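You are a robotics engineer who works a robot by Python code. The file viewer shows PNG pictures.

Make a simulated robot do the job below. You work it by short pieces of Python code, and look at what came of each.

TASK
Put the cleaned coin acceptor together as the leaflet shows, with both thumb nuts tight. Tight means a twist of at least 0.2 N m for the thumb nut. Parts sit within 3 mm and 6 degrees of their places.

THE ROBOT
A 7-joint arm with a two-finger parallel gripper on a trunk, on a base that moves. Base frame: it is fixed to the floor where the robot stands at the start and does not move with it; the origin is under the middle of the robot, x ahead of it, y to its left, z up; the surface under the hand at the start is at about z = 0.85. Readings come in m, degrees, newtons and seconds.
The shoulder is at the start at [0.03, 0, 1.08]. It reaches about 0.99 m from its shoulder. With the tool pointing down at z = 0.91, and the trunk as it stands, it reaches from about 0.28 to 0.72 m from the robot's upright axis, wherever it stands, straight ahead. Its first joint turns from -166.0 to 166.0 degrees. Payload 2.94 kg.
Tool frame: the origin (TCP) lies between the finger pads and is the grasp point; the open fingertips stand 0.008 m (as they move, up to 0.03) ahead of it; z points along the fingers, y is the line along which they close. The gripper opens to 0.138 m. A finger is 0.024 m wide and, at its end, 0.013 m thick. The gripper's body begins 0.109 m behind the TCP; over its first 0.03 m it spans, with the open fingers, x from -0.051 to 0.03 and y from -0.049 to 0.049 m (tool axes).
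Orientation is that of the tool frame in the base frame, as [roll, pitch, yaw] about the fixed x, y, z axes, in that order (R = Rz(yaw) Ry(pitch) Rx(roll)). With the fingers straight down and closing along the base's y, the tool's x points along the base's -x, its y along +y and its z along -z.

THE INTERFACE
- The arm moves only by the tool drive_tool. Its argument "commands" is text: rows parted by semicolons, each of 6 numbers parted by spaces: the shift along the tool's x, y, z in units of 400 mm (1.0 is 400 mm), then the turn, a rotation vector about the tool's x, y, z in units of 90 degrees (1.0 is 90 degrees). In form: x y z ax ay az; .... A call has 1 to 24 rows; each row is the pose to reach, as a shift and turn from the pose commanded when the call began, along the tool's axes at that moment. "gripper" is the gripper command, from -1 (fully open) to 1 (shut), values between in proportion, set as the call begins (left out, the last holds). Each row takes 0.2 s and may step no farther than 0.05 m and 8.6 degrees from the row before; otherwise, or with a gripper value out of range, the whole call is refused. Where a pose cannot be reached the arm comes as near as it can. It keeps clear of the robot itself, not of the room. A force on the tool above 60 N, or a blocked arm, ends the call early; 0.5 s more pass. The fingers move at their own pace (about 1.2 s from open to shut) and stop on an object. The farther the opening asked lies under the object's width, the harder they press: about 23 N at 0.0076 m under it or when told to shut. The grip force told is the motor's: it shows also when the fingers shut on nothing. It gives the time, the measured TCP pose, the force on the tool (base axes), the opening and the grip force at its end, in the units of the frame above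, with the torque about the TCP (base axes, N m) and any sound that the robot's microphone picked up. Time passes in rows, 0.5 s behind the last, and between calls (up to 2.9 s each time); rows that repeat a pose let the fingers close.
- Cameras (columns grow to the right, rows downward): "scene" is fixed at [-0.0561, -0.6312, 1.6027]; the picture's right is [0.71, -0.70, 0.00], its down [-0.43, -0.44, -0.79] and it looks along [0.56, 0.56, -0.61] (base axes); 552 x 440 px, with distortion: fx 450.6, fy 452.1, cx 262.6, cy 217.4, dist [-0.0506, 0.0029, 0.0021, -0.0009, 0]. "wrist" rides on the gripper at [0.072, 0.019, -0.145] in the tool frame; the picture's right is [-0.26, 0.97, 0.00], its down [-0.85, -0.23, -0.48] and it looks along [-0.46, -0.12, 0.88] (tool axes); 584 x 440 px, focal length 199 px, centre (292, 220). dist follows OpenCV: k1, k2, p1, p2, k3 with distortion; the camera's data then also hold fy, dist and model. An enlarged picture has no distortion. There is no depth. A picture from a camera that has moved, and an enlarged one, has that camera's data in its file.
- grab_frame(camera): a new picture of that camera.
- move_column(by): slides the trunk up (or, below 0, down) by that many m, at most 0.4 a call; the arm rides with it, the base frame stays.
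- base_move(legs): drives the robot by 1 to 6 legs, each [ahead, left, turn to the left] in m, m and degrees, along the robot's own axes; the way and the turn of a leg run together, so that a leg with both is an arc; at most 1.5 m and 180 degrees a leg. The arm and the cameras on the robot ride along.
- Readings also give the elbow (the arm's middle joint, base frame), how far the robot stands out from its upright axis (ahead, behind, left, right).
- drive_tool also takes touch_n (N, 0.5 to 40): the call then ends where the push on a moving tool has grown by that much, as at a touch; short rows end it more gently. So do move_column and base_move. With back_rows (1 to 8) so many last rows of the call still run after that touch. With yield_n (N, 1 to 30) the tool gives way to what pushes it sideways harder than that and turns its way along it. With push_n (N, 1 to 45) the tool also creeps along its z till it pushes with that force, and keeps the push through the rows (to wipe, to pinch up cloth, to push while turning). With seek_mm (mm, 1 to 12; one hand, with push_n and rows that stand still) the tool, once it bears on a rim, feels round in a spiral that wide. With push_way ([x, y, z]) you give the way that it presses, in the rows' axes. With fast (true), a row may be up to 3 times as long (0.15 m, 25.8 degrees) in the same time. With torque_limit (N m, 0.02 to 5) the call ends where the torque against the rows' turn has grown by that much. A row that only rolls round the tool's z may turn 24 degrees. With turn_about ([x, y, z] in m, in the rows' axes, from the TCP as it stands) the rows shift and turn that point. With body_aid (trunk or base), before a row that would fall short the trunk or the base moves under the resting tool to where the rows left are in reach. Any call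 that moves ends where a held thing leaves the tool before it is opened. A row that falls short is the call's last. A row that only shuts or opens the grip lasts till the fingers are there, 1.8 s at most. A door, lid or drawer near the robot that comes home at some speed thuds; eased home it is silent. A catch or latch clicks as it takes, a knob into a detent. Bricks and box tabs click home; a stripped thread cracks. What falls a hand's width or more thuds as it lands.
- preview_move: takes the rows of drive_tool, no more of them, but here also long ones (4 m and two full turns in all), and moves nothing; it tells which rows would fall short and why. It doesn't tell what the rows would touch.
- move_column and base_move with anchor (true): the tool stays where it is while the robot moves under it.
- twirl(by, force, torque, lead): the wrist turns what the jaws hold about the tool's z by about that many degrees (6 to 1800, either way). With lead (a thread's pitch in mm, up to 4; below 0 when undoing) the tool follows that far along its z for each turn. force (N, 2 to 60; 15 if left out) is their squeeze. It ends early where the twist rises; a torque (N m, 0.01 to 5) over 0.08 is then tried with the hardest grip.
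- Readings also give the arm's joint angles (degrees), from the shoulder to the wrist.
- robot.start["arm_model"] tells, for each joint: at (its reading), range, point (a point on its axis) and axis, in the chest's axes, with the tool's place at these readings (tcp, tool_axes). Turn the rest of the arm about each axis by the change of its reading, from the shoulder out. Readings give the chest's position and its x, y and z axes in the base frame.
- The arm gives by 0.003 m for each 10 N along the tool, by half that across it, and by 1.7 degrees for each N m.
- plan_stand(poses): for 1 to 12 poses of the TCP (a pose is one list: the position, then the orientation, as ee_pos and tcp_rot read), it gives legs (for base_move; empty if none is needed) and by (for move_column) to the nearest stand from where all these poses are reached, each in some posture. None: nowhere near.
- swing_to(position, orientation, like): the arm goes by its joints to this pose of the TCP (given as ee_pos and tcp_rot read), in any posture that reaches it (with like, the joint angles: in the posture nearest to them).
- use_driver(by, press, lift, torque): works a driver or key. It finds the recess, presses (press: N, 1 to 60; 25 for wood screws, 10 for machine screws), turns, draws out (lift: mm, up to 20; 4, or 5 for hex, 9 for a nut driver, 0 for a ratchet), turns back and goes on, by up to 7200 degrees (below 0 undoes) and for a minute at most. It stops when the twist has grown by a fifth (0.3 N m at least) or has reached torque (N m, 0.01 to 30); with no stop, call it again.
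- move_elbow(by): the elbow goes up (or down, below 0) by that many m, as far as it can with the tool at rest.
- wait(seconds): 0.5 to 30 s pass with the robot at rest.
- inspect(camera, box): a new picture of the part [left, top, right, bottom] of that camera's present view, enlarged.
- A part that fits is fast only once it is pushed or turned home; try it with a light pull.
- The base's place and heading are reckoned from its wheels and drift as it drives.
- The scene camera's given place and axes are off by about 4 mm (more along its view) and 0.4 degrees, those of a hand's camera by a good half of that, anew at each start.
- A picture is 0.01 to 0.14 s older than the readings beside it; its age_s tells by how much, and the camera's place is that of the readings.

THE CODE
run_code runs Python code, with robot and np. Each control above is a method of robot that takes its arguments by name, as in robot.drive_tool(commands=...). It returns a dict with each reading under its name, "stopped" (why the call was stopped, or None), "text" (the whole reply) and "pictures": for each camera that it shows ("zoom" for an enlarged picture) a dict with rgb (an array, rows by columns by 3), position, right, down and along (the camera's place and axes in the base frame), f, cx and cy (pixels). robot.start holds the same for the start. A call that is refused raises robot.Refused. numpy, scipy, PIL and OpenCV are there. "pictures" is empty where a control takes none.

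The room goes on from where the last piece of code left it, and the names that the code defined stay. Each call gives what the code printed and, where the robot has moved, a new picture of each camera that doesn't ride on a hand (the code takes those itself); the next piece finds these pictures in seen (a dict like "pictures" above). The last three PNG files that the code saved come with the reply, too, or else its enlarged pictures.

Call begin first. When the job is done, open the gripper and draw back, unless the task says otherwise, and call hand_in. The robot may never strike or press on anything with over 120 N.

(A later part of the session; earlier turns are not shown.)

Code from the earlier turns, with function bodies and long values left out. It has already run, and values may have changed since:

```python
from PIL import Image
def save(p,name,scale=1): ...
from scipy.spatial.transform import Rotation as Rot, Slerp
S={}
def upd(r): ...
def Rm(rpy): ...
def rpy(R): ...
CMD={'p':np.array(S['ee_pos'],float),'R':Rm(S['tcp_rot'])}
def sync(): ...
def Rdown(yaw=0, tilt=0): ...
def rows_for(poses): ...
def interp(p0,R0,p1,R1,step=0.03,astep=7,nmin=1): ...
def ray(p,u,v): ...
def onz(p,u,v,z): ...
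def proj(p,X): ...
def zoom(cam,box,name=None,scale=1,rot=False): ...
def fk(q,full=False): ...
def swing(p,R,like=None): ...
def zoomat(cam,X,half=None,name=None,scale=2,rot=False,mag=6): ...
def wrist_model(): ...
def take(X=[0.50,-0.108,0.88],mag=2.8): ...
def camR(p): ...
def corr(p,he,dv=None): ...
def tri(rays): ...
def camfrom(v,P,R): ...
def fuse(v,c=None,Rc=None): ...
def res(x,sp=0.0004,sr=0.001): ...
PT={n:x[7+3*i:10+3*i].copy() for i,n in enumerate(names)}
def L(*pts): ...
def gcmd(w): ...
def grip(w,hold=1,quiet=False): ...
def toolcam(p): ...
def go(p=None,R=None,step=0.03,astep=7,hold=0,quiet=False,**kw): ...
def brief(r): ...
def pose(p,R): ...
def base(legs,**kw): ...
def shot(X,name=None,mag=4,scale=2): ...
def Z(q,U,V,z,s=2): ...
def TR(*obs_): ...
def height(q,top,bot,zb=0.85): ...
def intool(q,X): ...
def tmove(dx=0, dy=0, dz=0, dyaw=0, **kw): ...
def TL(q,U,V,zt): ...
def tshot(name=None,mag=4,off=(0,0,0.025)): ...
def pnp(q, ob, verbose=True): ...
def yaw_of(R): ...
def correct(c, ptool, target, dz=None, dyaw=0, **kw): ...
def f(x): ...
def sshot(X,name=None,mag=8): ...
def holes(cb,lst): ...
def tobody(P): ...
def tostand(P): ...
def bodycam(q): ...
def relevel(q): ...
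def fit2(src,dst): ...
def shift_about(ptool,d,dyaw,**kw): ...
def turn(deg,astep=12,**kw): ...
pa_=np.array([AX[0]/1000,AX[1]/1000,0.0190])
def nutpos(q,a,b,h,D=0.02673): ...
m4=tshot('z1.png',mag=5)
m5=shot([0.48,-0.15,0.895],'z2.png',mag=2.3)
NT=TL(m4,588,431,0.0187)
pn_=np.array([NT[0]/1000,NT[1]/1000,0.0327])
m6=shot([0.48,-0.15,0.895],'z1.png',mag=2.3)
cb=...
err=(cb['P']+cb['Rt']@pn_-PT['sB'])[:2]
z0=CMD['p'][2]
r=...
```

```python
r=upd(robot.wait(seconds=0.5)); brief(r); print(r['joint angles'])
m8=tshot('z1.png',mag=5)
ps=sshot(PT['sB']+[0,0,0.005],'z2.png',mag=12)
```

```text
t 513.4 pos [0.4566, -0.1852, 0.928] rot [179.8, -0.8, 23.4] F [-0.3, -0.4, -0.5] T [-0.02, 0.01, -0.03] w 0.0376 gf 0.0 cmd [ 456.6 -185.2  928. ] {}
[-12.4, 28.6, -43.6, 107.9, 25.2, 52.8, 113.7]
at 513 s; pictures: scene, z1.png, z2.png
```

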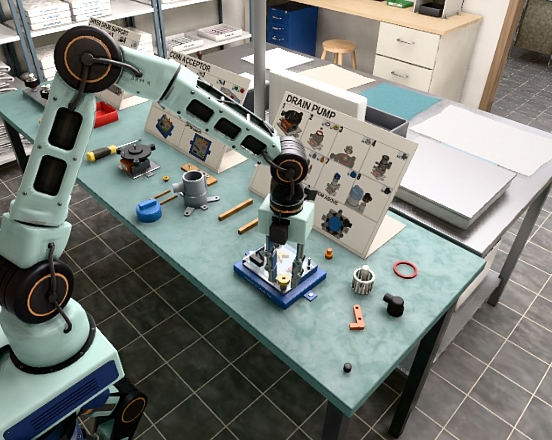

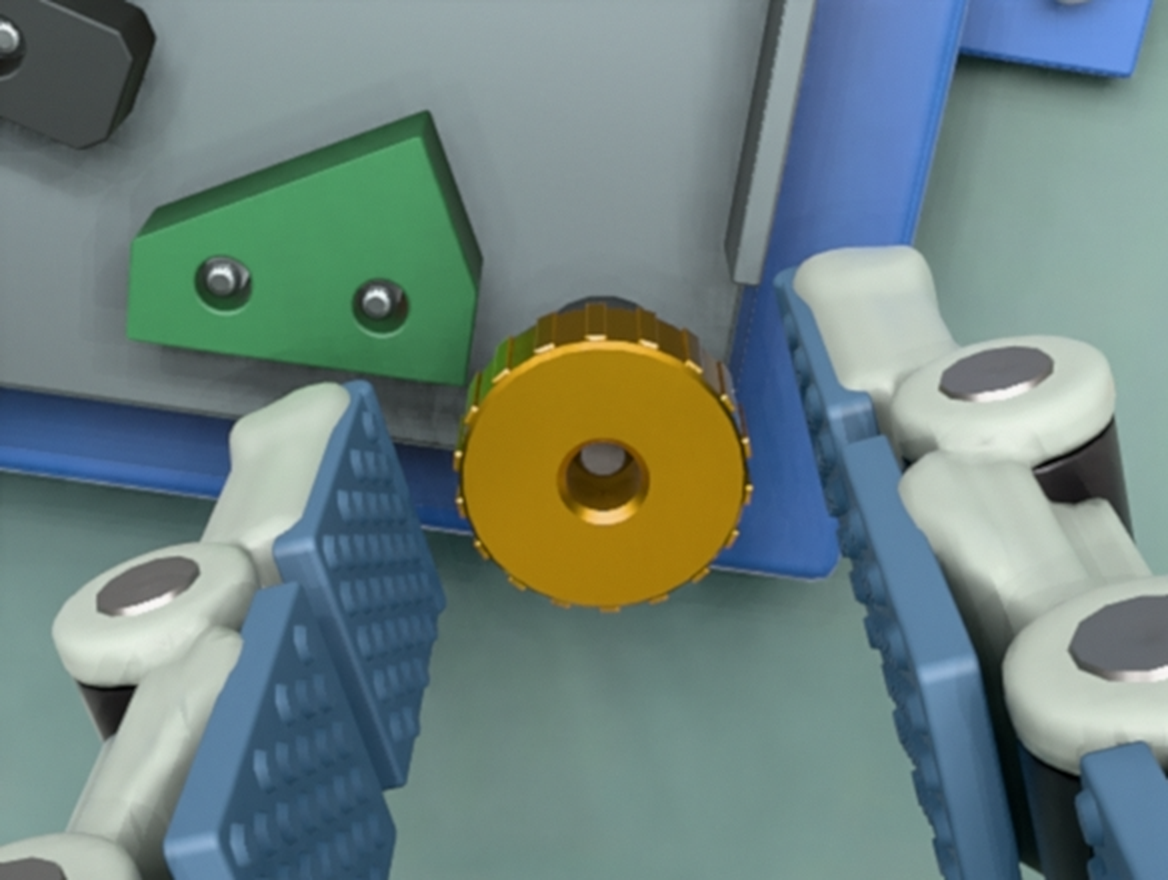

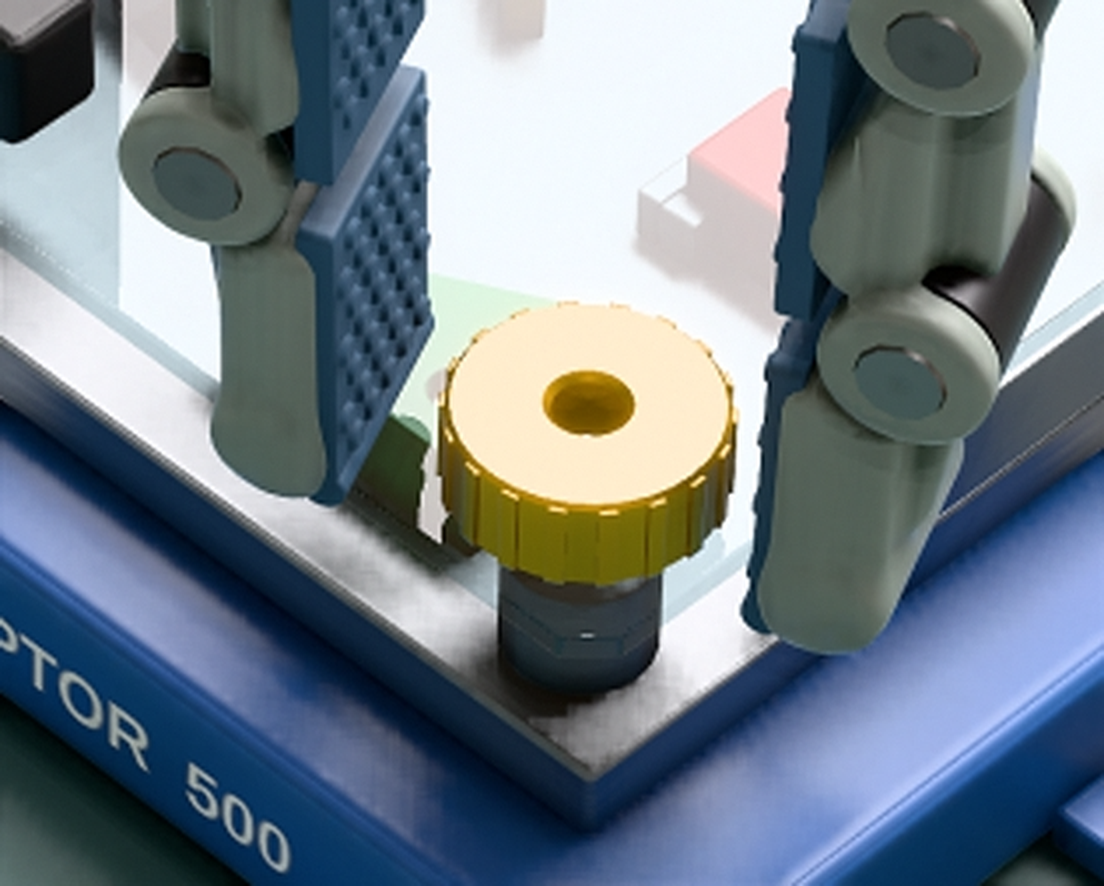

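```python
print(TL(m8,604,481,0.0195))
r=upd(robot.twirl(by=900,force=15,torque=0.3,lead=1.0)); sync(); print(r['text'])
ps=sshot(PT['sB']+[0,0,0.005],'z2.png',mag=12)
```

```text
[ 0.1 -0.3 19.5]
time: 554.8
ee_pos: [0.456, -0.1853, 0.9253]
tcp_rot: [179.0, -0.7, 92.6]
wrist_force: [-0.4, -0.5, 0.7]
mean force: [0.06, 0.05, -0.07]
torque: [0.03, 0.0, -0.01]
gripper_width: 0.0369
grip_force: 0.1
joint angles: [0.0, 24.9, -27.8, 107.9, 16.1, 50.5, 51.8]
elbow: [0.2081, -0.0305, 1.3942]
trunk travel left (down, up): [-0.301, 0.153]
robot x, y, heading: [-0.0032, -0.0139, 0.0]
stands out: [0.506, 0.283, 0.283, 0.283]
chest position: [-0.0023, -0.0161, 1.0804]
chest axes: [[1.0, 0.0048, 0.0], [-0.0048, 1.0, 0.0], [0.0, 0.0, 1.0]]
fingers rolled: 459.0
strokes: 5
stopped: it turns too hard, or the strokes slip, at about 0.26 N m
at 555 s; pictures: scene, z2.png
```

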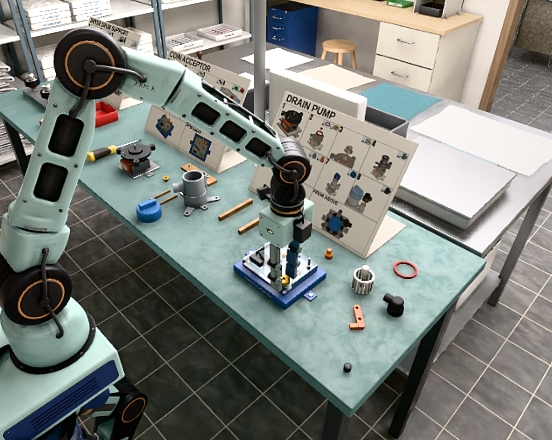

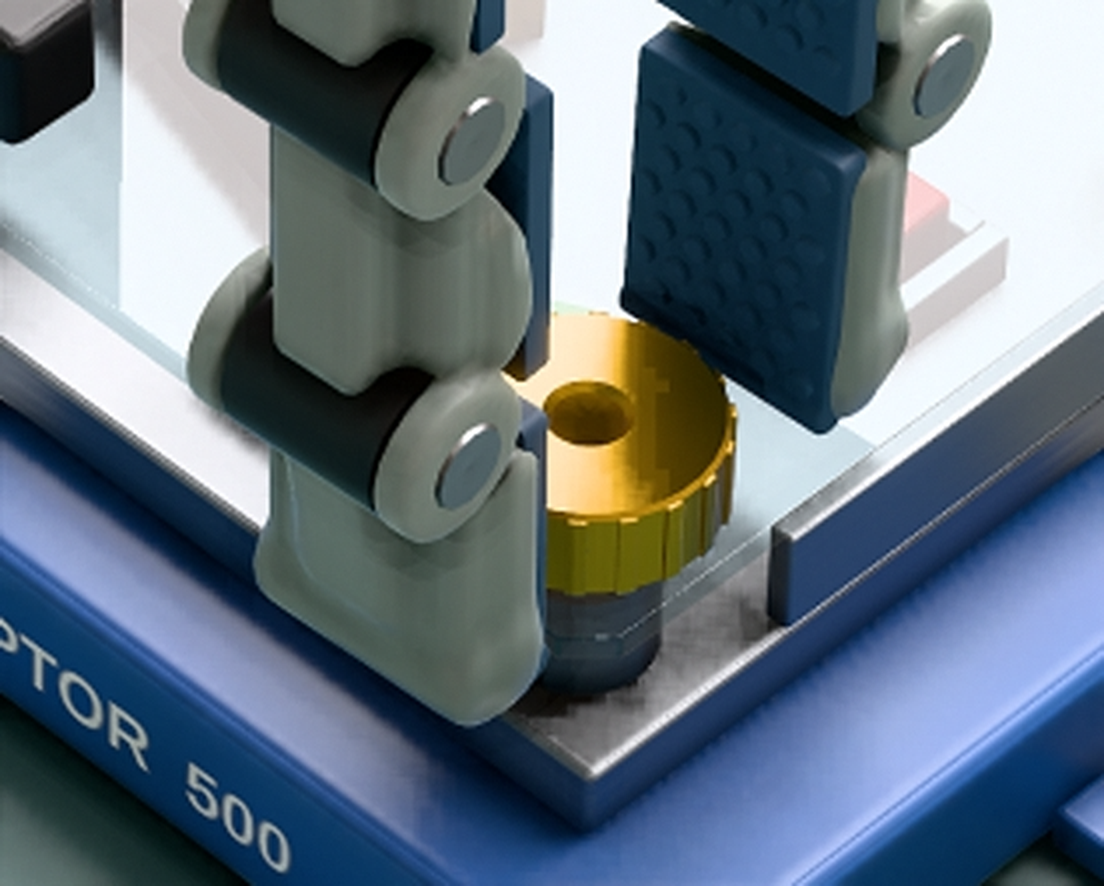

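```python
pv=np.array([0,0,0.025]); Rn=Rdown(yaw_of(CMD['R']))
go(CMD['p']+CMD['R']@pv-Rn@pv+[0,0,0.0005],Rn,hold=3)
m9=tshot('z1.png',mag=5)
def meanT(n=6):
    T=[];F=[]
    for _ in range(n):
        r=upd(robot.wait(seconds=0.5)); T.append(r['torque']);F.append(r['wrist_force'])
    return np.mean(T,0),np.mean(F,0)
T0,F0=meanT(); print(T0,F0)
```

```text
t 555.7 pos [0.4561, -0.1857, 0.9282] rot [179.9, 0.1, 92.6] F [0.8, 0.4, 0.6] T [0.02, -0.01, 0.02] w 0.0369 gf 0.0 cmd [ 456.4 -185.   925.8] {}
[-0.00833333  0.005      -0.005     ] [-0.03333333 -0.05       -0.06666667]
at 559 s; pictures: scene, z1.png
```

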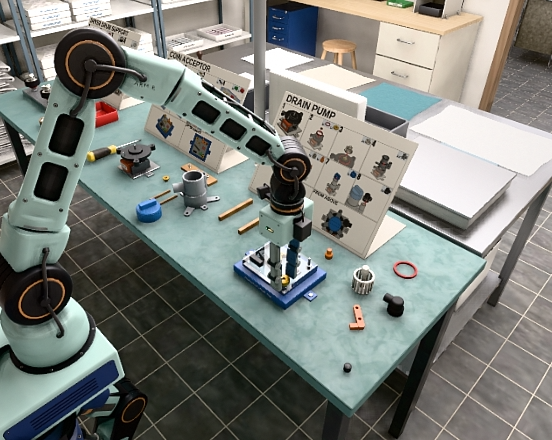

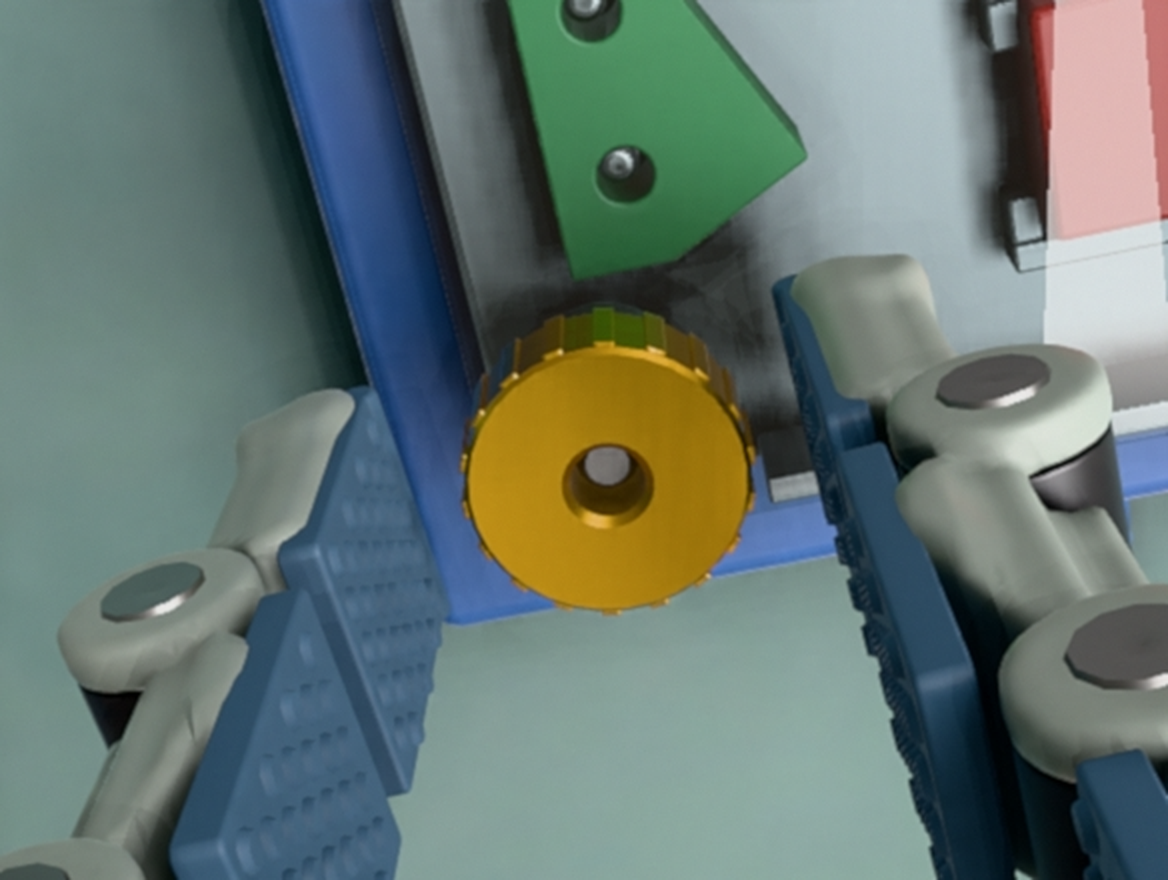

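```python
print(TL(m9,608,485,0.020))
def step_turn(deg):
    r=upd(robot.drive_tool(commands='0 0 0 0 0 %.5f; 0 0 0 0 0 %.5f'%(deg/90,deg/90)))
    CMD['R']=CMD['R']@Rot.from_euler('z',deg,degrees=True).as_matrix()
    if r['stopped']: print('STOPPED',r['stopped']); sync()
    return r
def prove(target=0.28,maxdeg=20):
    grip(0,hold=3)
    T,F=meanT(3); print('gripped',T.round(3),F.round(1))
    tot=0
    while tot<maxdeg:
        r=step_turn(1.0); tot+=1
        T,F=meanT(3); print(tot,'Tz',T[2].round(3),'F',F.round(1),'yaw',S['tcp_rot'][2],'w',S['gripper_width'],[l for l in r['text'].split('\n') if 'sound' in l or 'heard' in l])
        if r['stopped'] or abs(T[2])>=target: break
    return tot
tot=prove()
m10=tshot('z1.png',mag=5)
```

```text
[ 0.1 -0.  20. ]
t 559.7 pos [0.4564, -0.1857, 0.9282] rot [179.7, 0.0, 92.7] F [0.8, -0.8, -0.9] T [-0.04, -0.03, 0.04] w 0.0249 gf 23.0 cmd [ 456.4 -185.   925.8] {}
gripped [ 0.013 -0.037  0.073] [ 0.8  0.3 -0.4]
1 Tz 0.11 F [ 0.4 -0.5 -0.1] yaw 91.9 w 0.0249 []
2 Tz 0.093 F [ 2.  -1.6 -0.2] yaw 91.0 w 0.0249 []
3 Tz 0.127 F [ 2.3 -2.   0.1] yaw 89.9 w 0.0249 []
4 Tz 0.107 F [ 0.4 -0.4  0.3] yaw 89.0 w 0.0249 []
5 Tz 0.093 F [ 0.4 -0.3 -0.2] yaw 87.9 w 0.0249 []
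6 Tz 0.117 F [-1.6 -1.8  2.6] yaw 87.0 w 0.0242 []
7 Tz 0.12 F [-0.3 -1.1  2. ] yaw 85.8 w 0.0242 []
8 Tz 0.103 F [-0.1 -0.8  2.9] yaw 85.1 w 0.0242 []
9 Tz 0.12 F [ 1.7 -1.7  3.1] yaw 83.8 w 0.0242 []
10 Tz 0.113 F [ 1.9 -1.8  2.1] yaw 83.0 w 0.0242 []
11 Tz 0.117 F [ 1.8 -1.9  2.6] yaw 82.2 w 0.0244 []
12 Tz 0.12 F [ 2.2 -1.6  2.1] yaw 80.8 w 0.0247 []
13 Tz 0.093 F [ 0.4 -0.4  2.5] yaw 80.0 w 0.0244 []
14 Tz 0.11 F [ 0.2 -0.1 -0.2] yaw 78.9 w 0.0244 []
15 Tz 0.087 F [ 0.4 -0.2 -0.2] yaw 78.1 w 0.0244 []
16 Tz 0.1 F [-0.1 -0.5  0.4] yaw 76.9 w 0.0244 []
17 Tz 0.11 F [-0.3  0.   0.1] yaw 76.1 w 0.0244 []
18 Tz 0.107 F [ 0.  -0.2  2.5] yaw 74.9 w 0.0244 []
19 Tz 0.11 F [-0.2 -0.4 -0.3] yaw 74.1 w 0.0244 []
20 Tz 0.09 F [-0.4 -0.1 -0.1] yaw 73.0 w 0.0244 []
at 601 s; pictures: scene, z1.png
```

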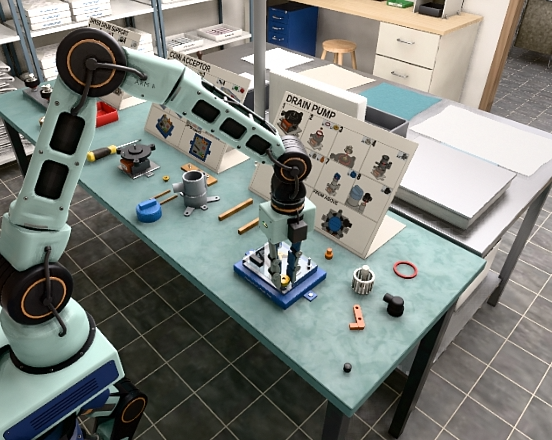

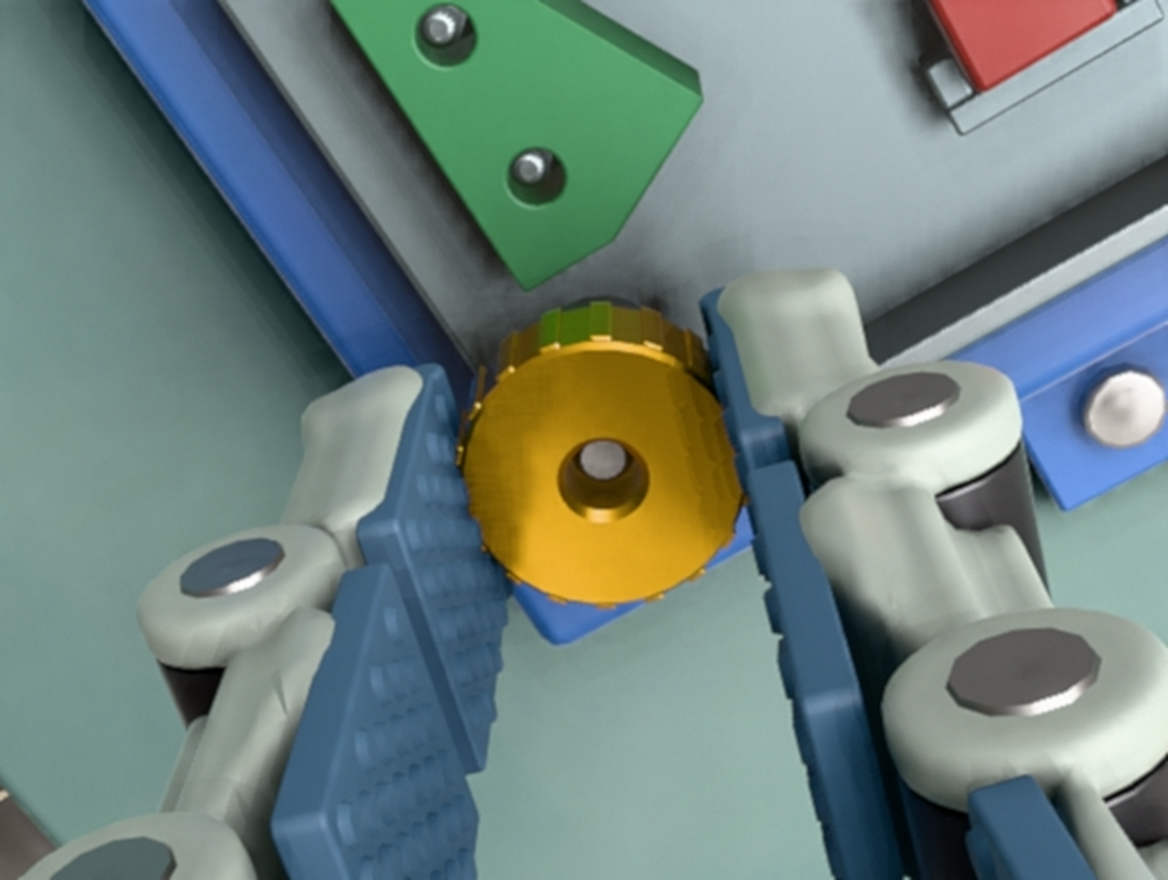

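```python
r=turn(8,astep=2,torque_limit=0.2); print(r['text'])
m11=tshot('z1.png',mag=5)
ps=sshot(PT['sB']+[0,0,0.005],'z2.png',mag=12)
```

```text
STOPPED stopped in row 2: the torque grew by the amount asked; the commanded pose is now the measured one
t 602.0 pos [0.4569, -0.1861, 0.9271] rot [-179.7, 0.2, 72.5] F [-0.3, 0.7, 0.3] T [-0.03, 0.01, -0.02] w 0.0244 gf 23.3 cmd [ 456.9 -186.1  927.1] {}
time: 602.0
ee_pos: [0.4569, -0.1861, 0.9271]
tcp_rot: [-179.7, 0.2, 72.5]
wrist_force: [-0.3, 0.7, 0.3]
torque: [-0.03, 0.01, -0.02]
gripper_width: 0.0244
grip_force: 23.3
joint angles: [-4.3, 26.4, -32.6, 106.9, 17.4, 52.1, 71.3]
elbow: [0.2131, -0.0208, 1.3907]
joints allow a turn about the tool's z of: [140.0, -310.0]
trunk travel left (down, up): [-0.301, 0.153]
robot x, y, heading: [-0.0032, -0.0139, 0.0]
stands out: [0.522, 0.283, 0.283, 0.283]
chest position: [-0.0016, -0.016, 1.0794]
chest axes: [[1.0, 0.0047, 0.0], [-0.0047, 1.0, 0.0], [0.0, 0.0, 1.0]]
stopped in row 2: the torque grew by the amount asked; the commanded pose is now the measured one
at 602 s; pictures: scene, z1.png, z2.png
```

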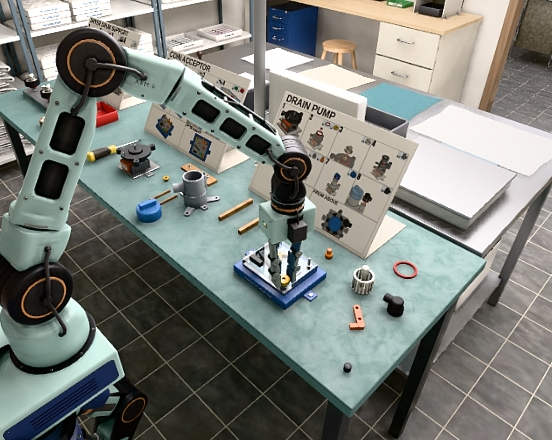

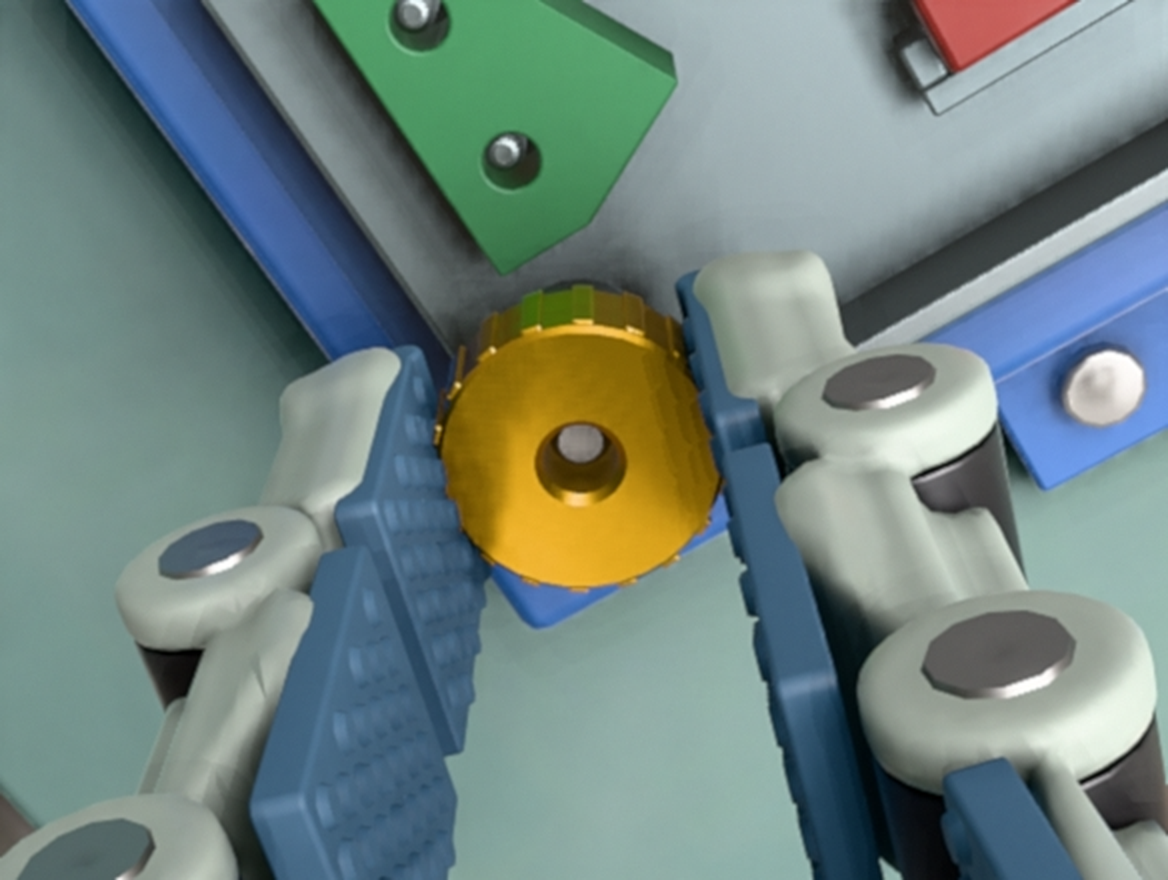

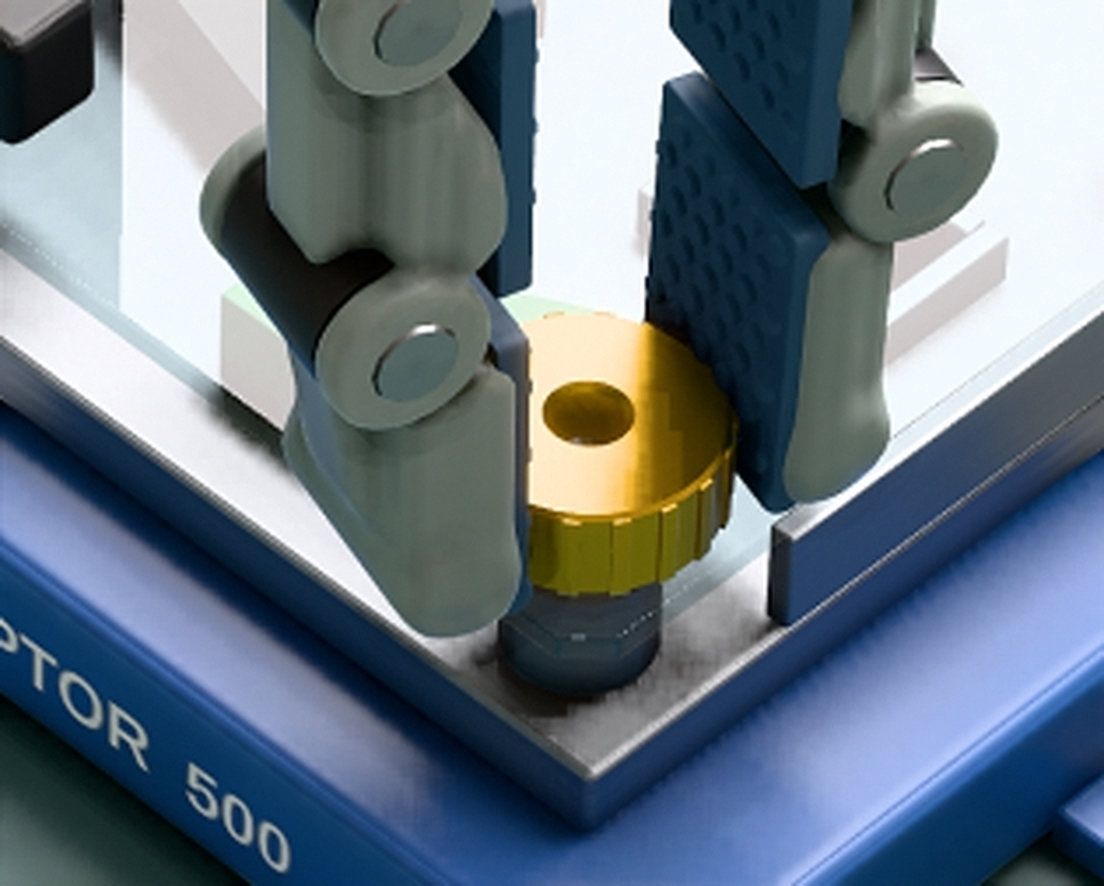

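```python
def knurl(key='sB'):
    p=zoomat('scene',PT[key]+[0,0,0.005],mag=12); return p['rgb'][225:310,255:380].copy()
ims=[knurl()]
for k in range(3):
    for j in range(3):
        r=step_turn(1.0); print(r['tcp_rot'][2],r['torque'],r['wrist_force'])
    ims.append(knurl())
M=np.concatenate(ims,0); Image.fromarray(M).resize((M.shape[1]*4,M.shape[0]*4),Image.LANCZOS).save('z1.png')
m12=tshot('z2.png',mag=5)
```

```text
71.9 [-0.02, 0.01, 0.31] [0.2, 0.1, -0.2]
70.9 [0.0, -0.04, 0.29] [-1.8, 1.6, 0.5]
70.1 [0.02, 0.0, 0.34] [-1.7, 2.3, -0.2]
69.0 [0.01, 0.0, 0.27] [-1.6, 1.7, 0.4]
68.3 [0.03, -0.04, 0.36] [-2.0, 3.0, 0.0]
67.1 [0.04, -0.03, 0.3] [-0.6, 1.4, 0.3]
66.0 [0.02, 0.03, 0.23] [0.1, 0.4, -0.5]
65.2 [-0.02, 0.01, 0.37] [0.4, -0.6, -0.4]
64.1 [0.01, 0.0, 0.32] [0.1, -0.8, -0.4]
at 607 s; pictures: scene, z1.png, z2.png
```

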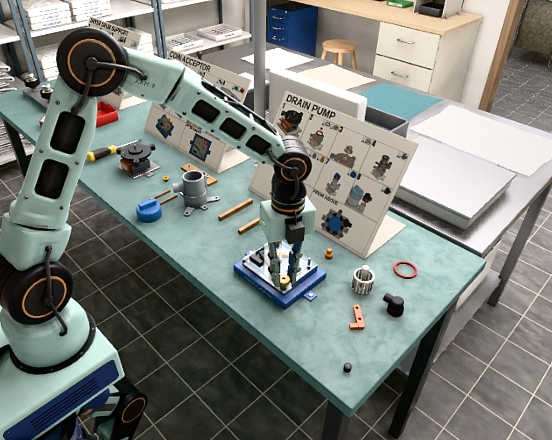

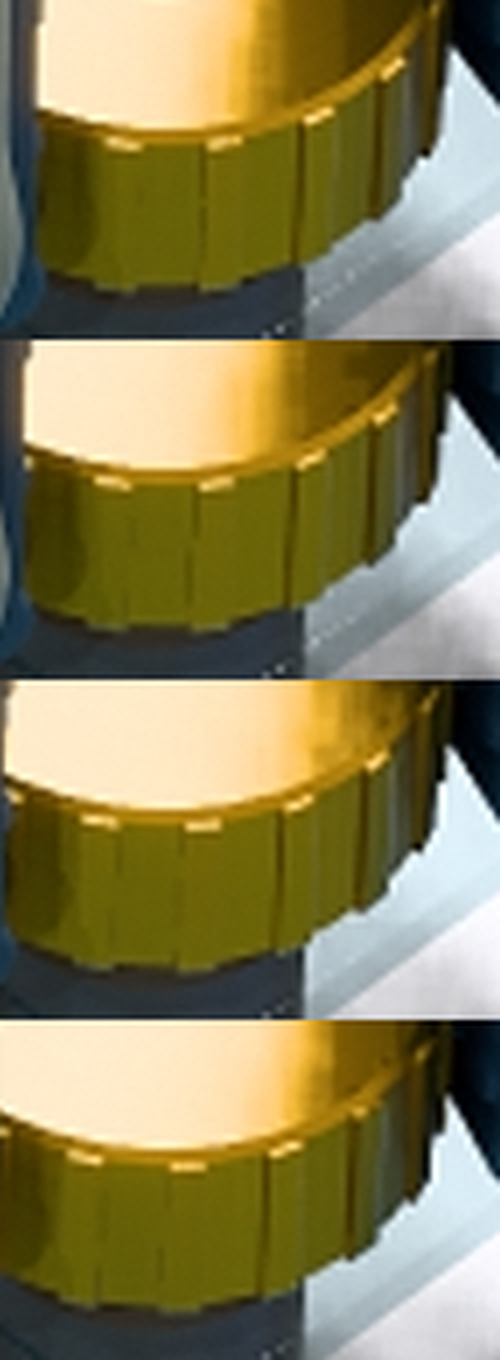

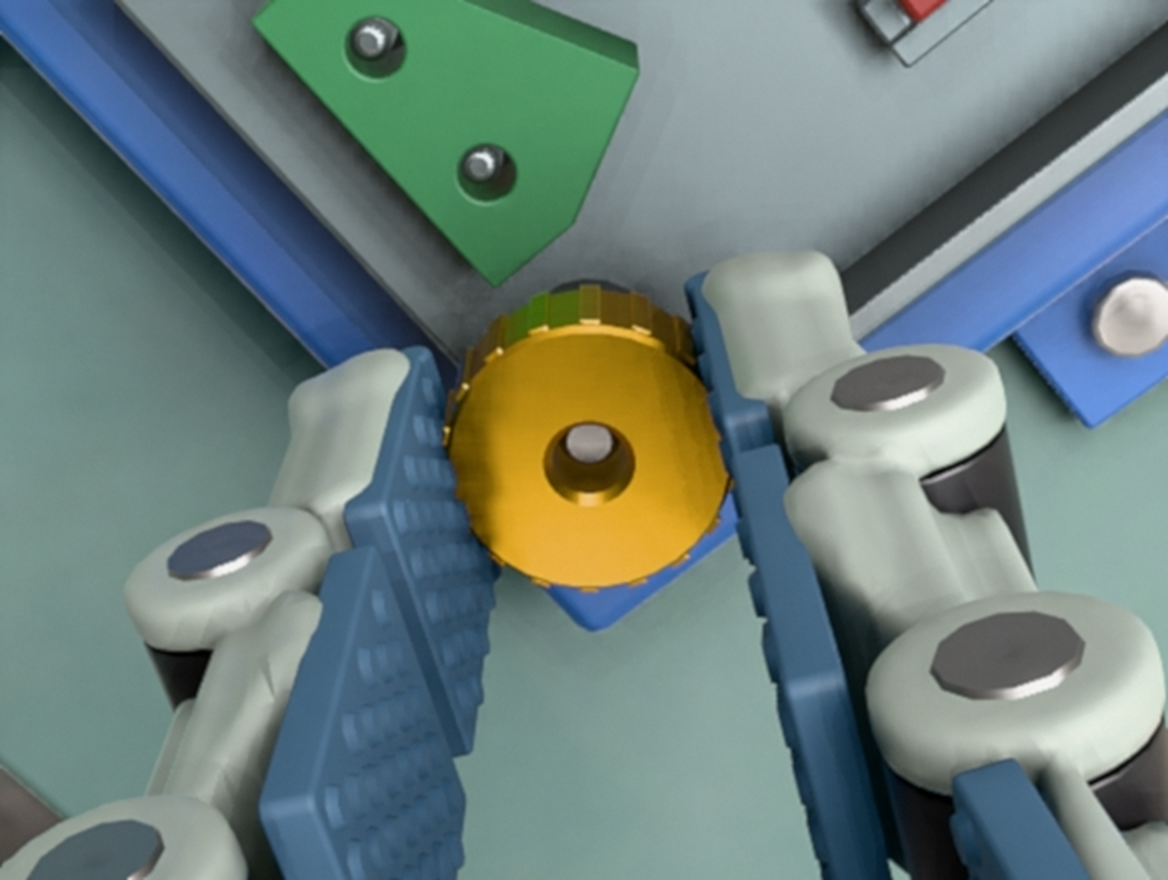

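```python
print(r['text'])
grip(0.037,hold=2)
go(CMD['p']+[0,0,0.04],step=0.005,quiet=True)
go([0.50,-0.13,0.975],Rdown(-30),quiet=True)
tA=tostand(PT['sA'])+[0.001,0,0]
r=go([tA[0],tA[1],0.948],Rdown(15),step=0.012,hold=3)
k1=shot([0.51,-0.115,0.895],'z1.png',mag=2.4)
ps=sshot([0.495,-0.12,0.90],'z2.png',mag=6.5)
```

```text
time: 606.5
ee_pos: [0.4569, -0.1863, 0.9271]
tcp_rot: [-179.5, 0.1, 64.1]
wrist_force: [0.1, -0.8, -0.4]
torque: [0.01, 0.0, 0.32]
gripper_width: 0.0244
grip_force: 22.8
joint angles: [-5.5, 26.9, -34.3, 106.7, 18.6, 52.5, 78.6]
elbow: [0.2172, -0.0168, 1.3863]
joints allow a turn about the tool's z of: [130.0, -320.0]
trunk travel left (down, up): [-0.301, 0.153]
robot x, y, heading: [-0.0032, -0.0139, 0.0]
stands out: [0.532, 0.283, 0.283, 0.283]
chest position: [-0.0016, -0.0161, 1.0794]
chest axes: [[1.0, 0.0047, 0.0], [-0.0047, 1.0, 0.0001], [0.0, -0.0001, 1.0]]
t 607.3 pos [0.4569, -0.1862, 0.927] rot [-179.5, 0.1, 63.4] F [-0.1, -0.5, 0.1] T [0.02, 0.01, -0.02] w 0.0362 gf 0.1 cmd [ 456.9 -186.1  927.1] {}
t 614.7 pos [0.5473, -0.0803, 0.9477] rot [179.9, -0.2, -165.3] F [0.4, -0.2, -0.3] T [-0.01, 0.0, -0.01] w 0.0362 gf 0.0 cmd [546.5 -79.1 948. ] {}
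at 615 s; pictures: scene, z1.png, z2.png
```

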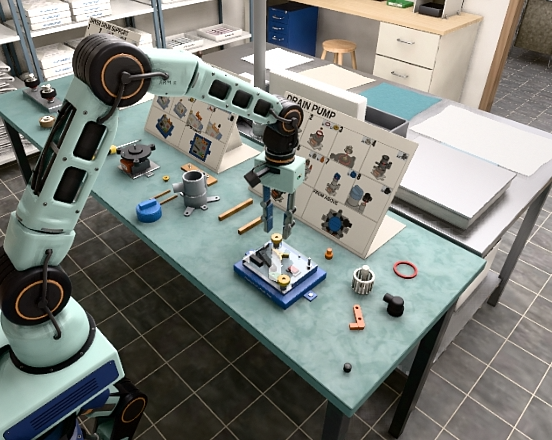

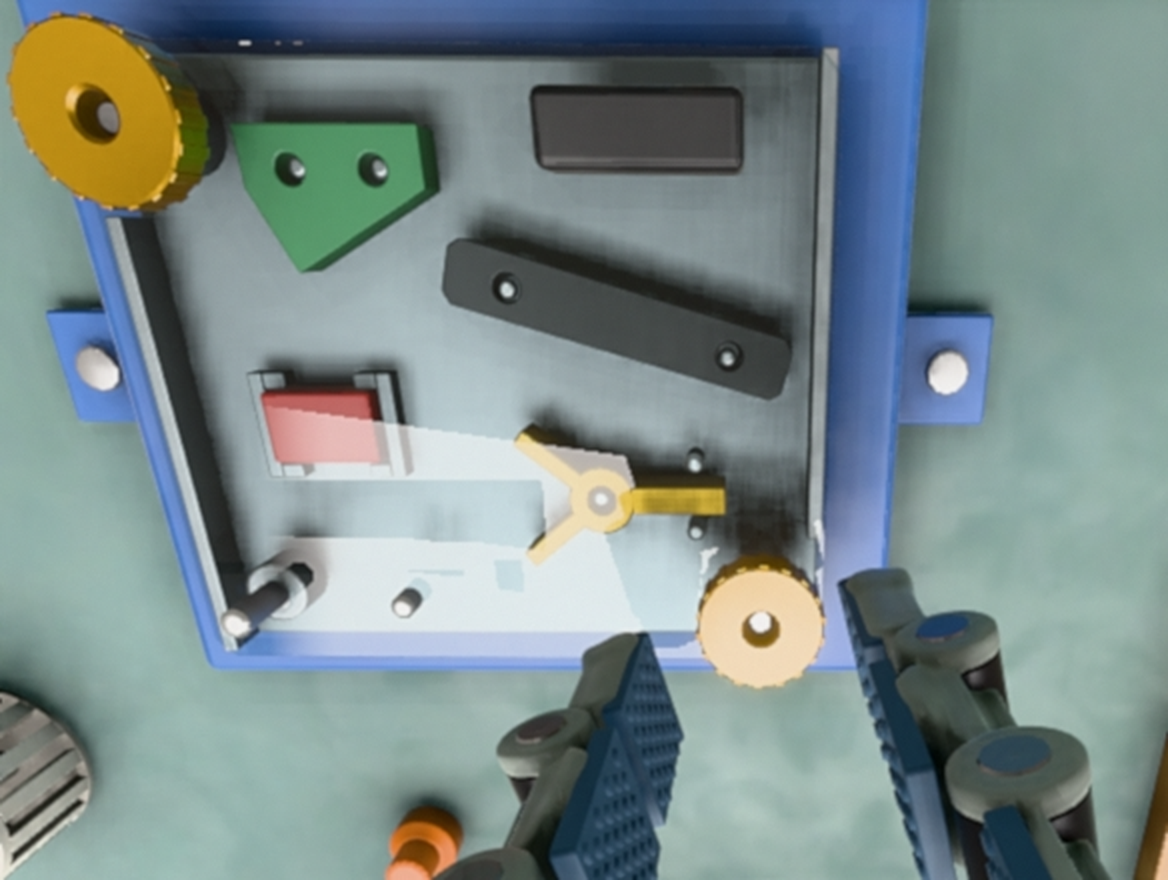

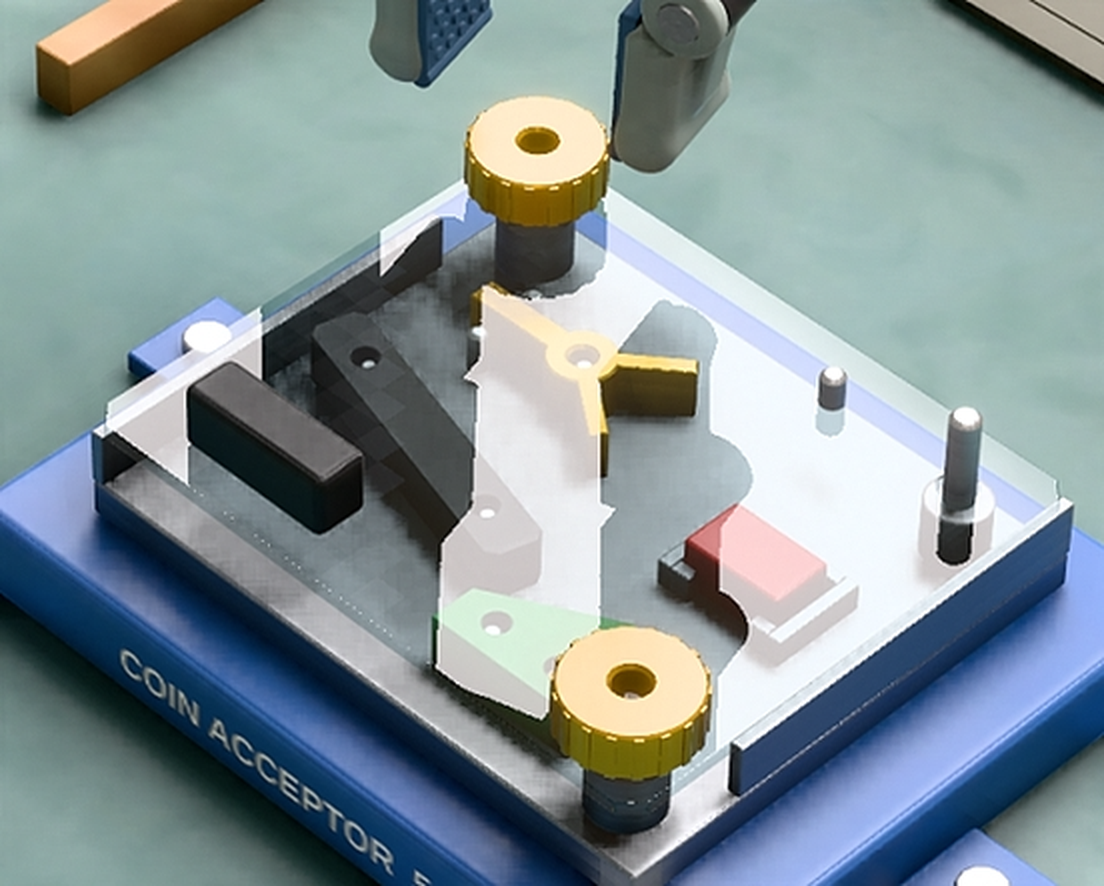

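```python
cb=pnp(k1,dict(post=(235,622),bL=(948,373),bR=(98,368),r2=(507,289),r1=(728,358),piv=(601,498),st2=(695,466),st1=(695,532),g1=(379,169),g2=(297,169),cpin=(402,607),sA=(761,622)))
print('nut tops',TR((cb,761,628),(ps,538,140)),TR((cb,92,113),(ps,631,681)))
TB={'P0':k1['P'].copy(),'P1':cb['P'].copy(),'R':Rot.from_euler('z',0.0075).as_matrix()}
r=correct(cb,pa_,[PT['sA'][0],PT['sA'][1],0.9073],step=0.003,hold=3,touch_n=3)
if not r['stopped']:
    grip(0,hold=3)
    ims=[knurl('sA')]
    for j in range(3):
        r=step_turn(1.0); print(r['tcp_rot'][2],r['torque'],r['wrist_force'],r['stopped'])
        if abs(r['torque'][2])>0.34 or r['stopped']: break
    ims.append(knurl('sA'))
    M=np.concatenate(ims,0); Image.fromarray(M).resize((M.shape[1]*4,M.shape[0]*4),Image.LANCZOS).save('z1.png')
    k2=tshot('z2.png',mag=5)
```

```text
pnp shift mm/mrad [-5.2  13.17 -0.3  -0.3  -0.88  7.7 ] px rms 1.07 worst post 2.3
nut tops (array([540.4, -66.3, 906.9]), array([0.2, 0.2])) (array([ 452.7, -174.6,  906.9]), array([0.1, 0.1]))
shift [ -2.06   0.6  -21.27]
t 617.1 pos [0.5452, -0.0787, 0.9282] rot [179.8, -0.3, -165.2] F [-0.2, -0.9, -0.5] T [0.02, -0.01, 0.05] w 0.0362 gf 0.0 cmd [544.4 -78.5 926.7] {}
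t 618.3 pos [0.5445, -0.0784, 0.9264] rot [179.9, -0.3, -165.2] F [0.5, -1.5, 0.3] T [-0.02, -0.04, 0.0] w 0.0259 gf 22.8 cmd [544.4 -78.5 926.7] {}
-165.5 [-0.05, 0.02, 0.09] [-1.5, -3.4, -0.5] None
-166.7 [-0.08, -0.06, 0.12] [0.1, -4.1, -0.1] None
-167.5 [-0.07, -0.05, 0.15] [2.4, -3.3, -0.3] None
at 620 s; pictures: scene, z1.png, z2.png
```

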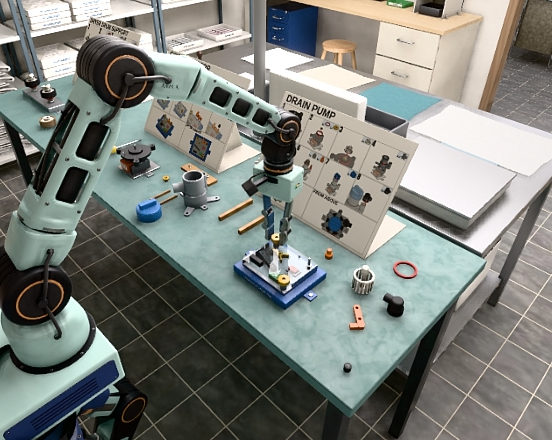

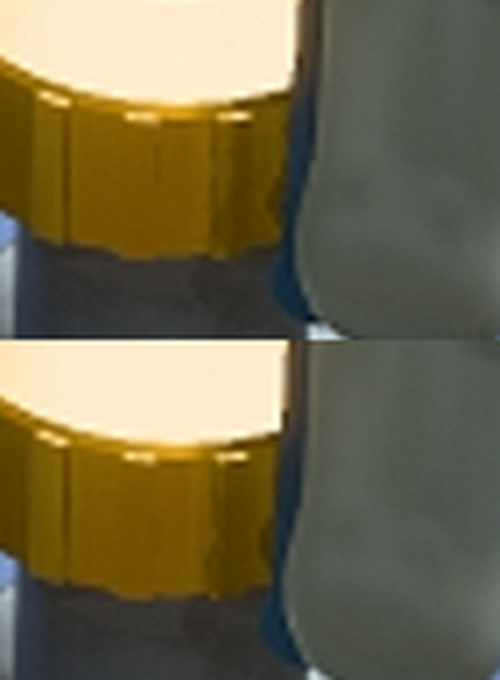

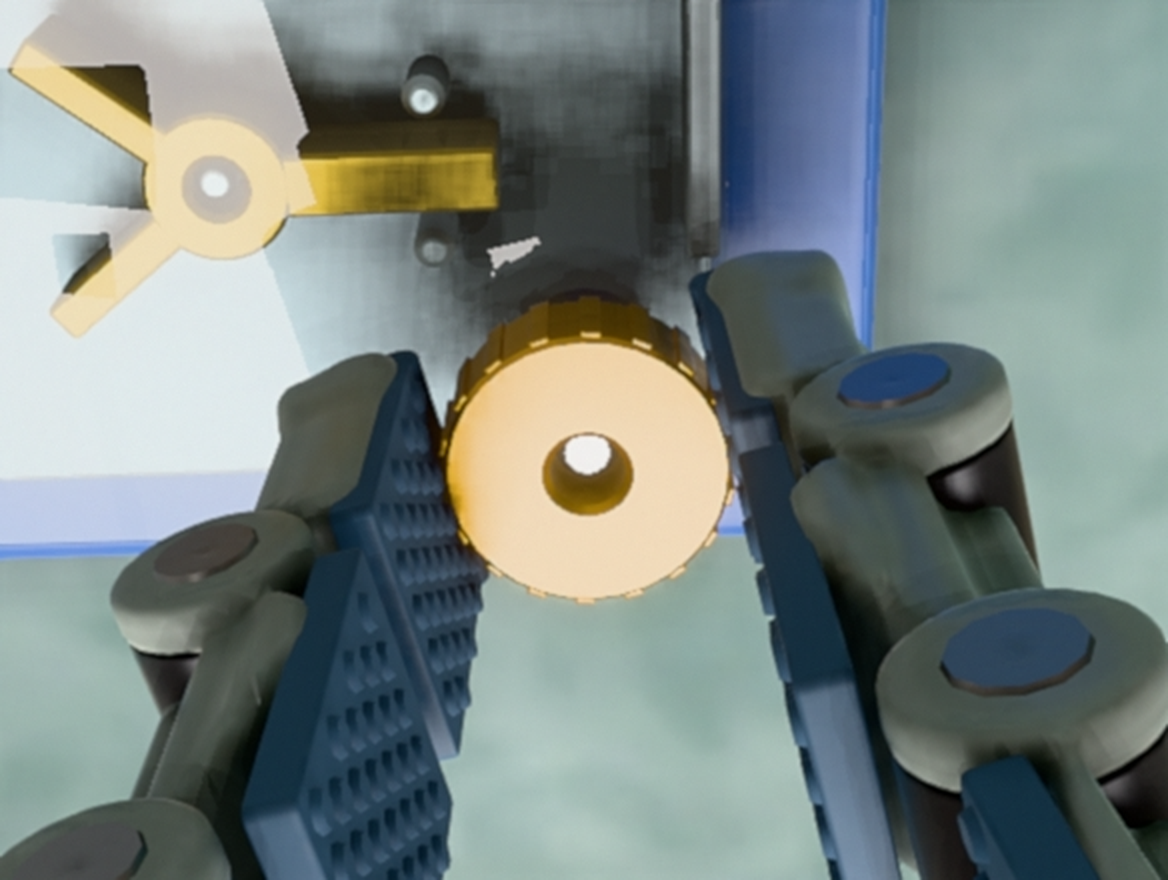

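```python
ims=[knurl('sA')]; hits=0
for j in range(14):
    r=step_turn(1.0); print(r['tcp_rot'][2],r['torque'],r['wrist_force'],r['gripper_width'],r['stopped'])
    if r['torque'][2]>=0.27: hits+=1
    if hits>=2 or r['torque'][2]>0.36 or r['stopped']: break
ims.append(knurl('sA'))
M=np.concatenate(ims,0); Image.fromarray(M).resize((M.shape[1]*4,M.shape[0]*4),Image.LANCZOS).save('z1.png')
print(r['text'])
```

```text
-168.9 [-0.07, -0.02, 0.12] [2.3, -1.2, -0.7] 0.0259 None
-169.9 [0.03, 0.0, 0.11] [2.6, -3.1, -0.3] 0.0259 None
-170.6 [-0.07, -0.03, 0.1] [2.6, -2.0, -1.8] 0.0259 None
-172.0 [-0.08, -0.05, 0.1] [1.5, -2.0, -0.8] 0.0259 None
-172.7 [-0.07, -0.03, 0.11] [0.7, -1.6, 0.0] 0.0259 None
-173.7 [-0.05, -0.05, 0.11] [1.4, -2.6, 0.5] 0.0259 None
-174.9 [-0.11, -0.02, 0.08] [1.1, -3.5, -0.6] 0.0259 None
-175.9 [-0.08, -0.06, 0.11] [1.9, -2.6, -0.3] 0.0259 None
-176.9 [-0.02, -0.02, 0.09] [0.8, -1.8, 0.1] 0.0254 None
-177.9 [-0.09, 0.03, 0.04] [0.4, -3.4, -0.3] 0.0254 None
-178.8 [0.02, 0.02, 0.04] [-0.5, -0.8, -0.4] 0.0254 None
-179.7 [-0.06, -0.04, 0.06] [1.3, -1.2, 0.0] 0.0254 None
179.3 [-0.04, -0.01, 0.04] [0.1, -1.5, -0.2] 0.0254 None
177.9 [-0.08, 0.01, 0.03] [-0.1, -3.0, 0.0] 0.0251 None
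time: 627.6
ee_pos: [0.5441, -0.0795, 0.9263]
tcp_rot: [-180.0, -0.2, 177.9]
wrist_force: [-0.1, -3.0, 0.0]
torque: [-0.08, 0.01, 0.03]
gripper_width: 0.0251
grip_force: 22.3
joint angles: [0.6, 31.2, -9.0, 94.1, 5.6, 55.4, -9.1]
elbow: [0.2428, -0.0208, 1.3725]
joints allow a turn about the tool's z of: [220.0, -210.0]
trunk travel left (down, up): [-0.301, 0.153]
robot x, y, heading: [-0.0032, -0.0139, 0.0]
stands out: [0.598, 0.283, 0.283, 0.283]
chest position: [-0.0011, -0.0153, 1.0804]
chest axes: [[1.0, 0.0047, -0.0005], [-0.0047, 1.0, 0.0003], [0.0005, -0.0003, 1.0]]
at 628 s; pictures: scene, z1.png
```

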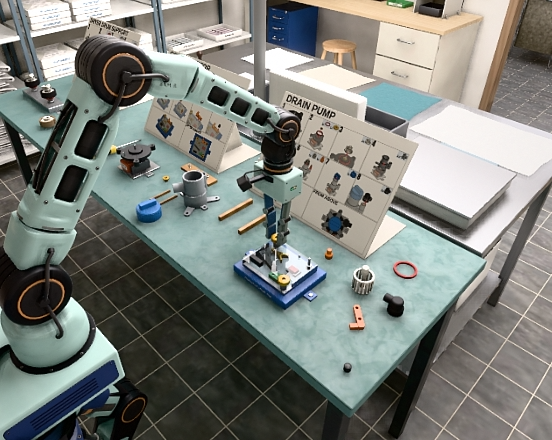

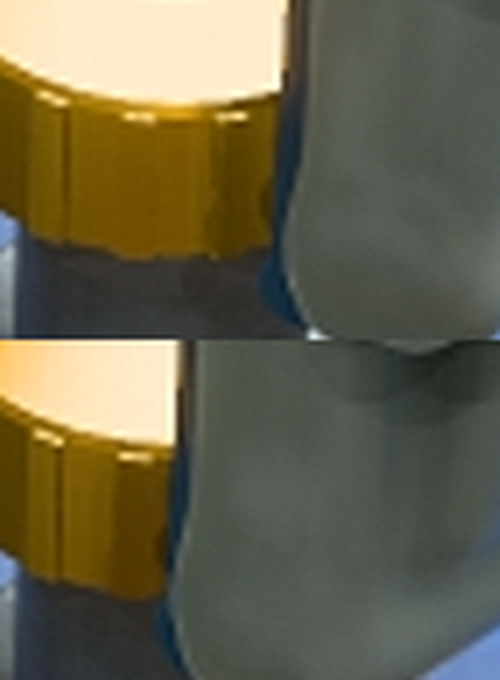

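```python
grip(0.036,hold=2,quiet=True)
go(None,Rdown(30),hold=2,quiet=True)
k3=tshot('z2.png',mag=5)
grip(0,hold=3)
ims=[knurl('sA')]
r=turn(16,astep=2,torque_limit=0.25)
ims.append(knurl('sA'))
for j in range(3):
    r=step_turn(1.0); print(r['tcp_rot'][2],r['torque'],r['wrist_force'],r['gripper_width'],r['stopped'])
    if r['torque'][2]>0.36 or r['stopped']: break
ims.append(knurl('sA'))
M=np.concatenate(ims,0); Image.fromarray(M).resize((M.shape[1]*4,M.shape[0]*4),Image.LANCZOS).save('z1.png')
```

```text
t 631.7 pos [0.545, -0.0803, 0.9265] rot [-179.9, 0.0, -150.0] F [2.1, -2.8, -0.2] T [-0.05, -0.02, 0.1] w 0.0243 gf 22.4 cmd [544.4 -78.5 926.7] {}
STOPPED stopped in row 3: the torque grew by the amount asked; the commanded pose is now the measured one
t 632.6 pos [0.545, -0.0802, 0.9264] rot [-179.8, -0.1, -150.9] F [0.2, -0.1, -0.3] T [-0.02, 0.0, 0.08] w 0.0243 gf 22.2 cmd [545.  -80.2 926.4] {}
-151.4 [-0.01, -0.02, 0.21] [-0.4, -0.9, -0.1] 0.0243 None
-152.1 [0.01, 0.03, 0.36] [0.2, -0.8, -0.2] 0.0243 None
-153.2 [0.0, 0.0, 0.25] [0.1, 0.3, -0.9] 0.0243 None
at 634 s; pictures: scene, z2.png, z1.png
```

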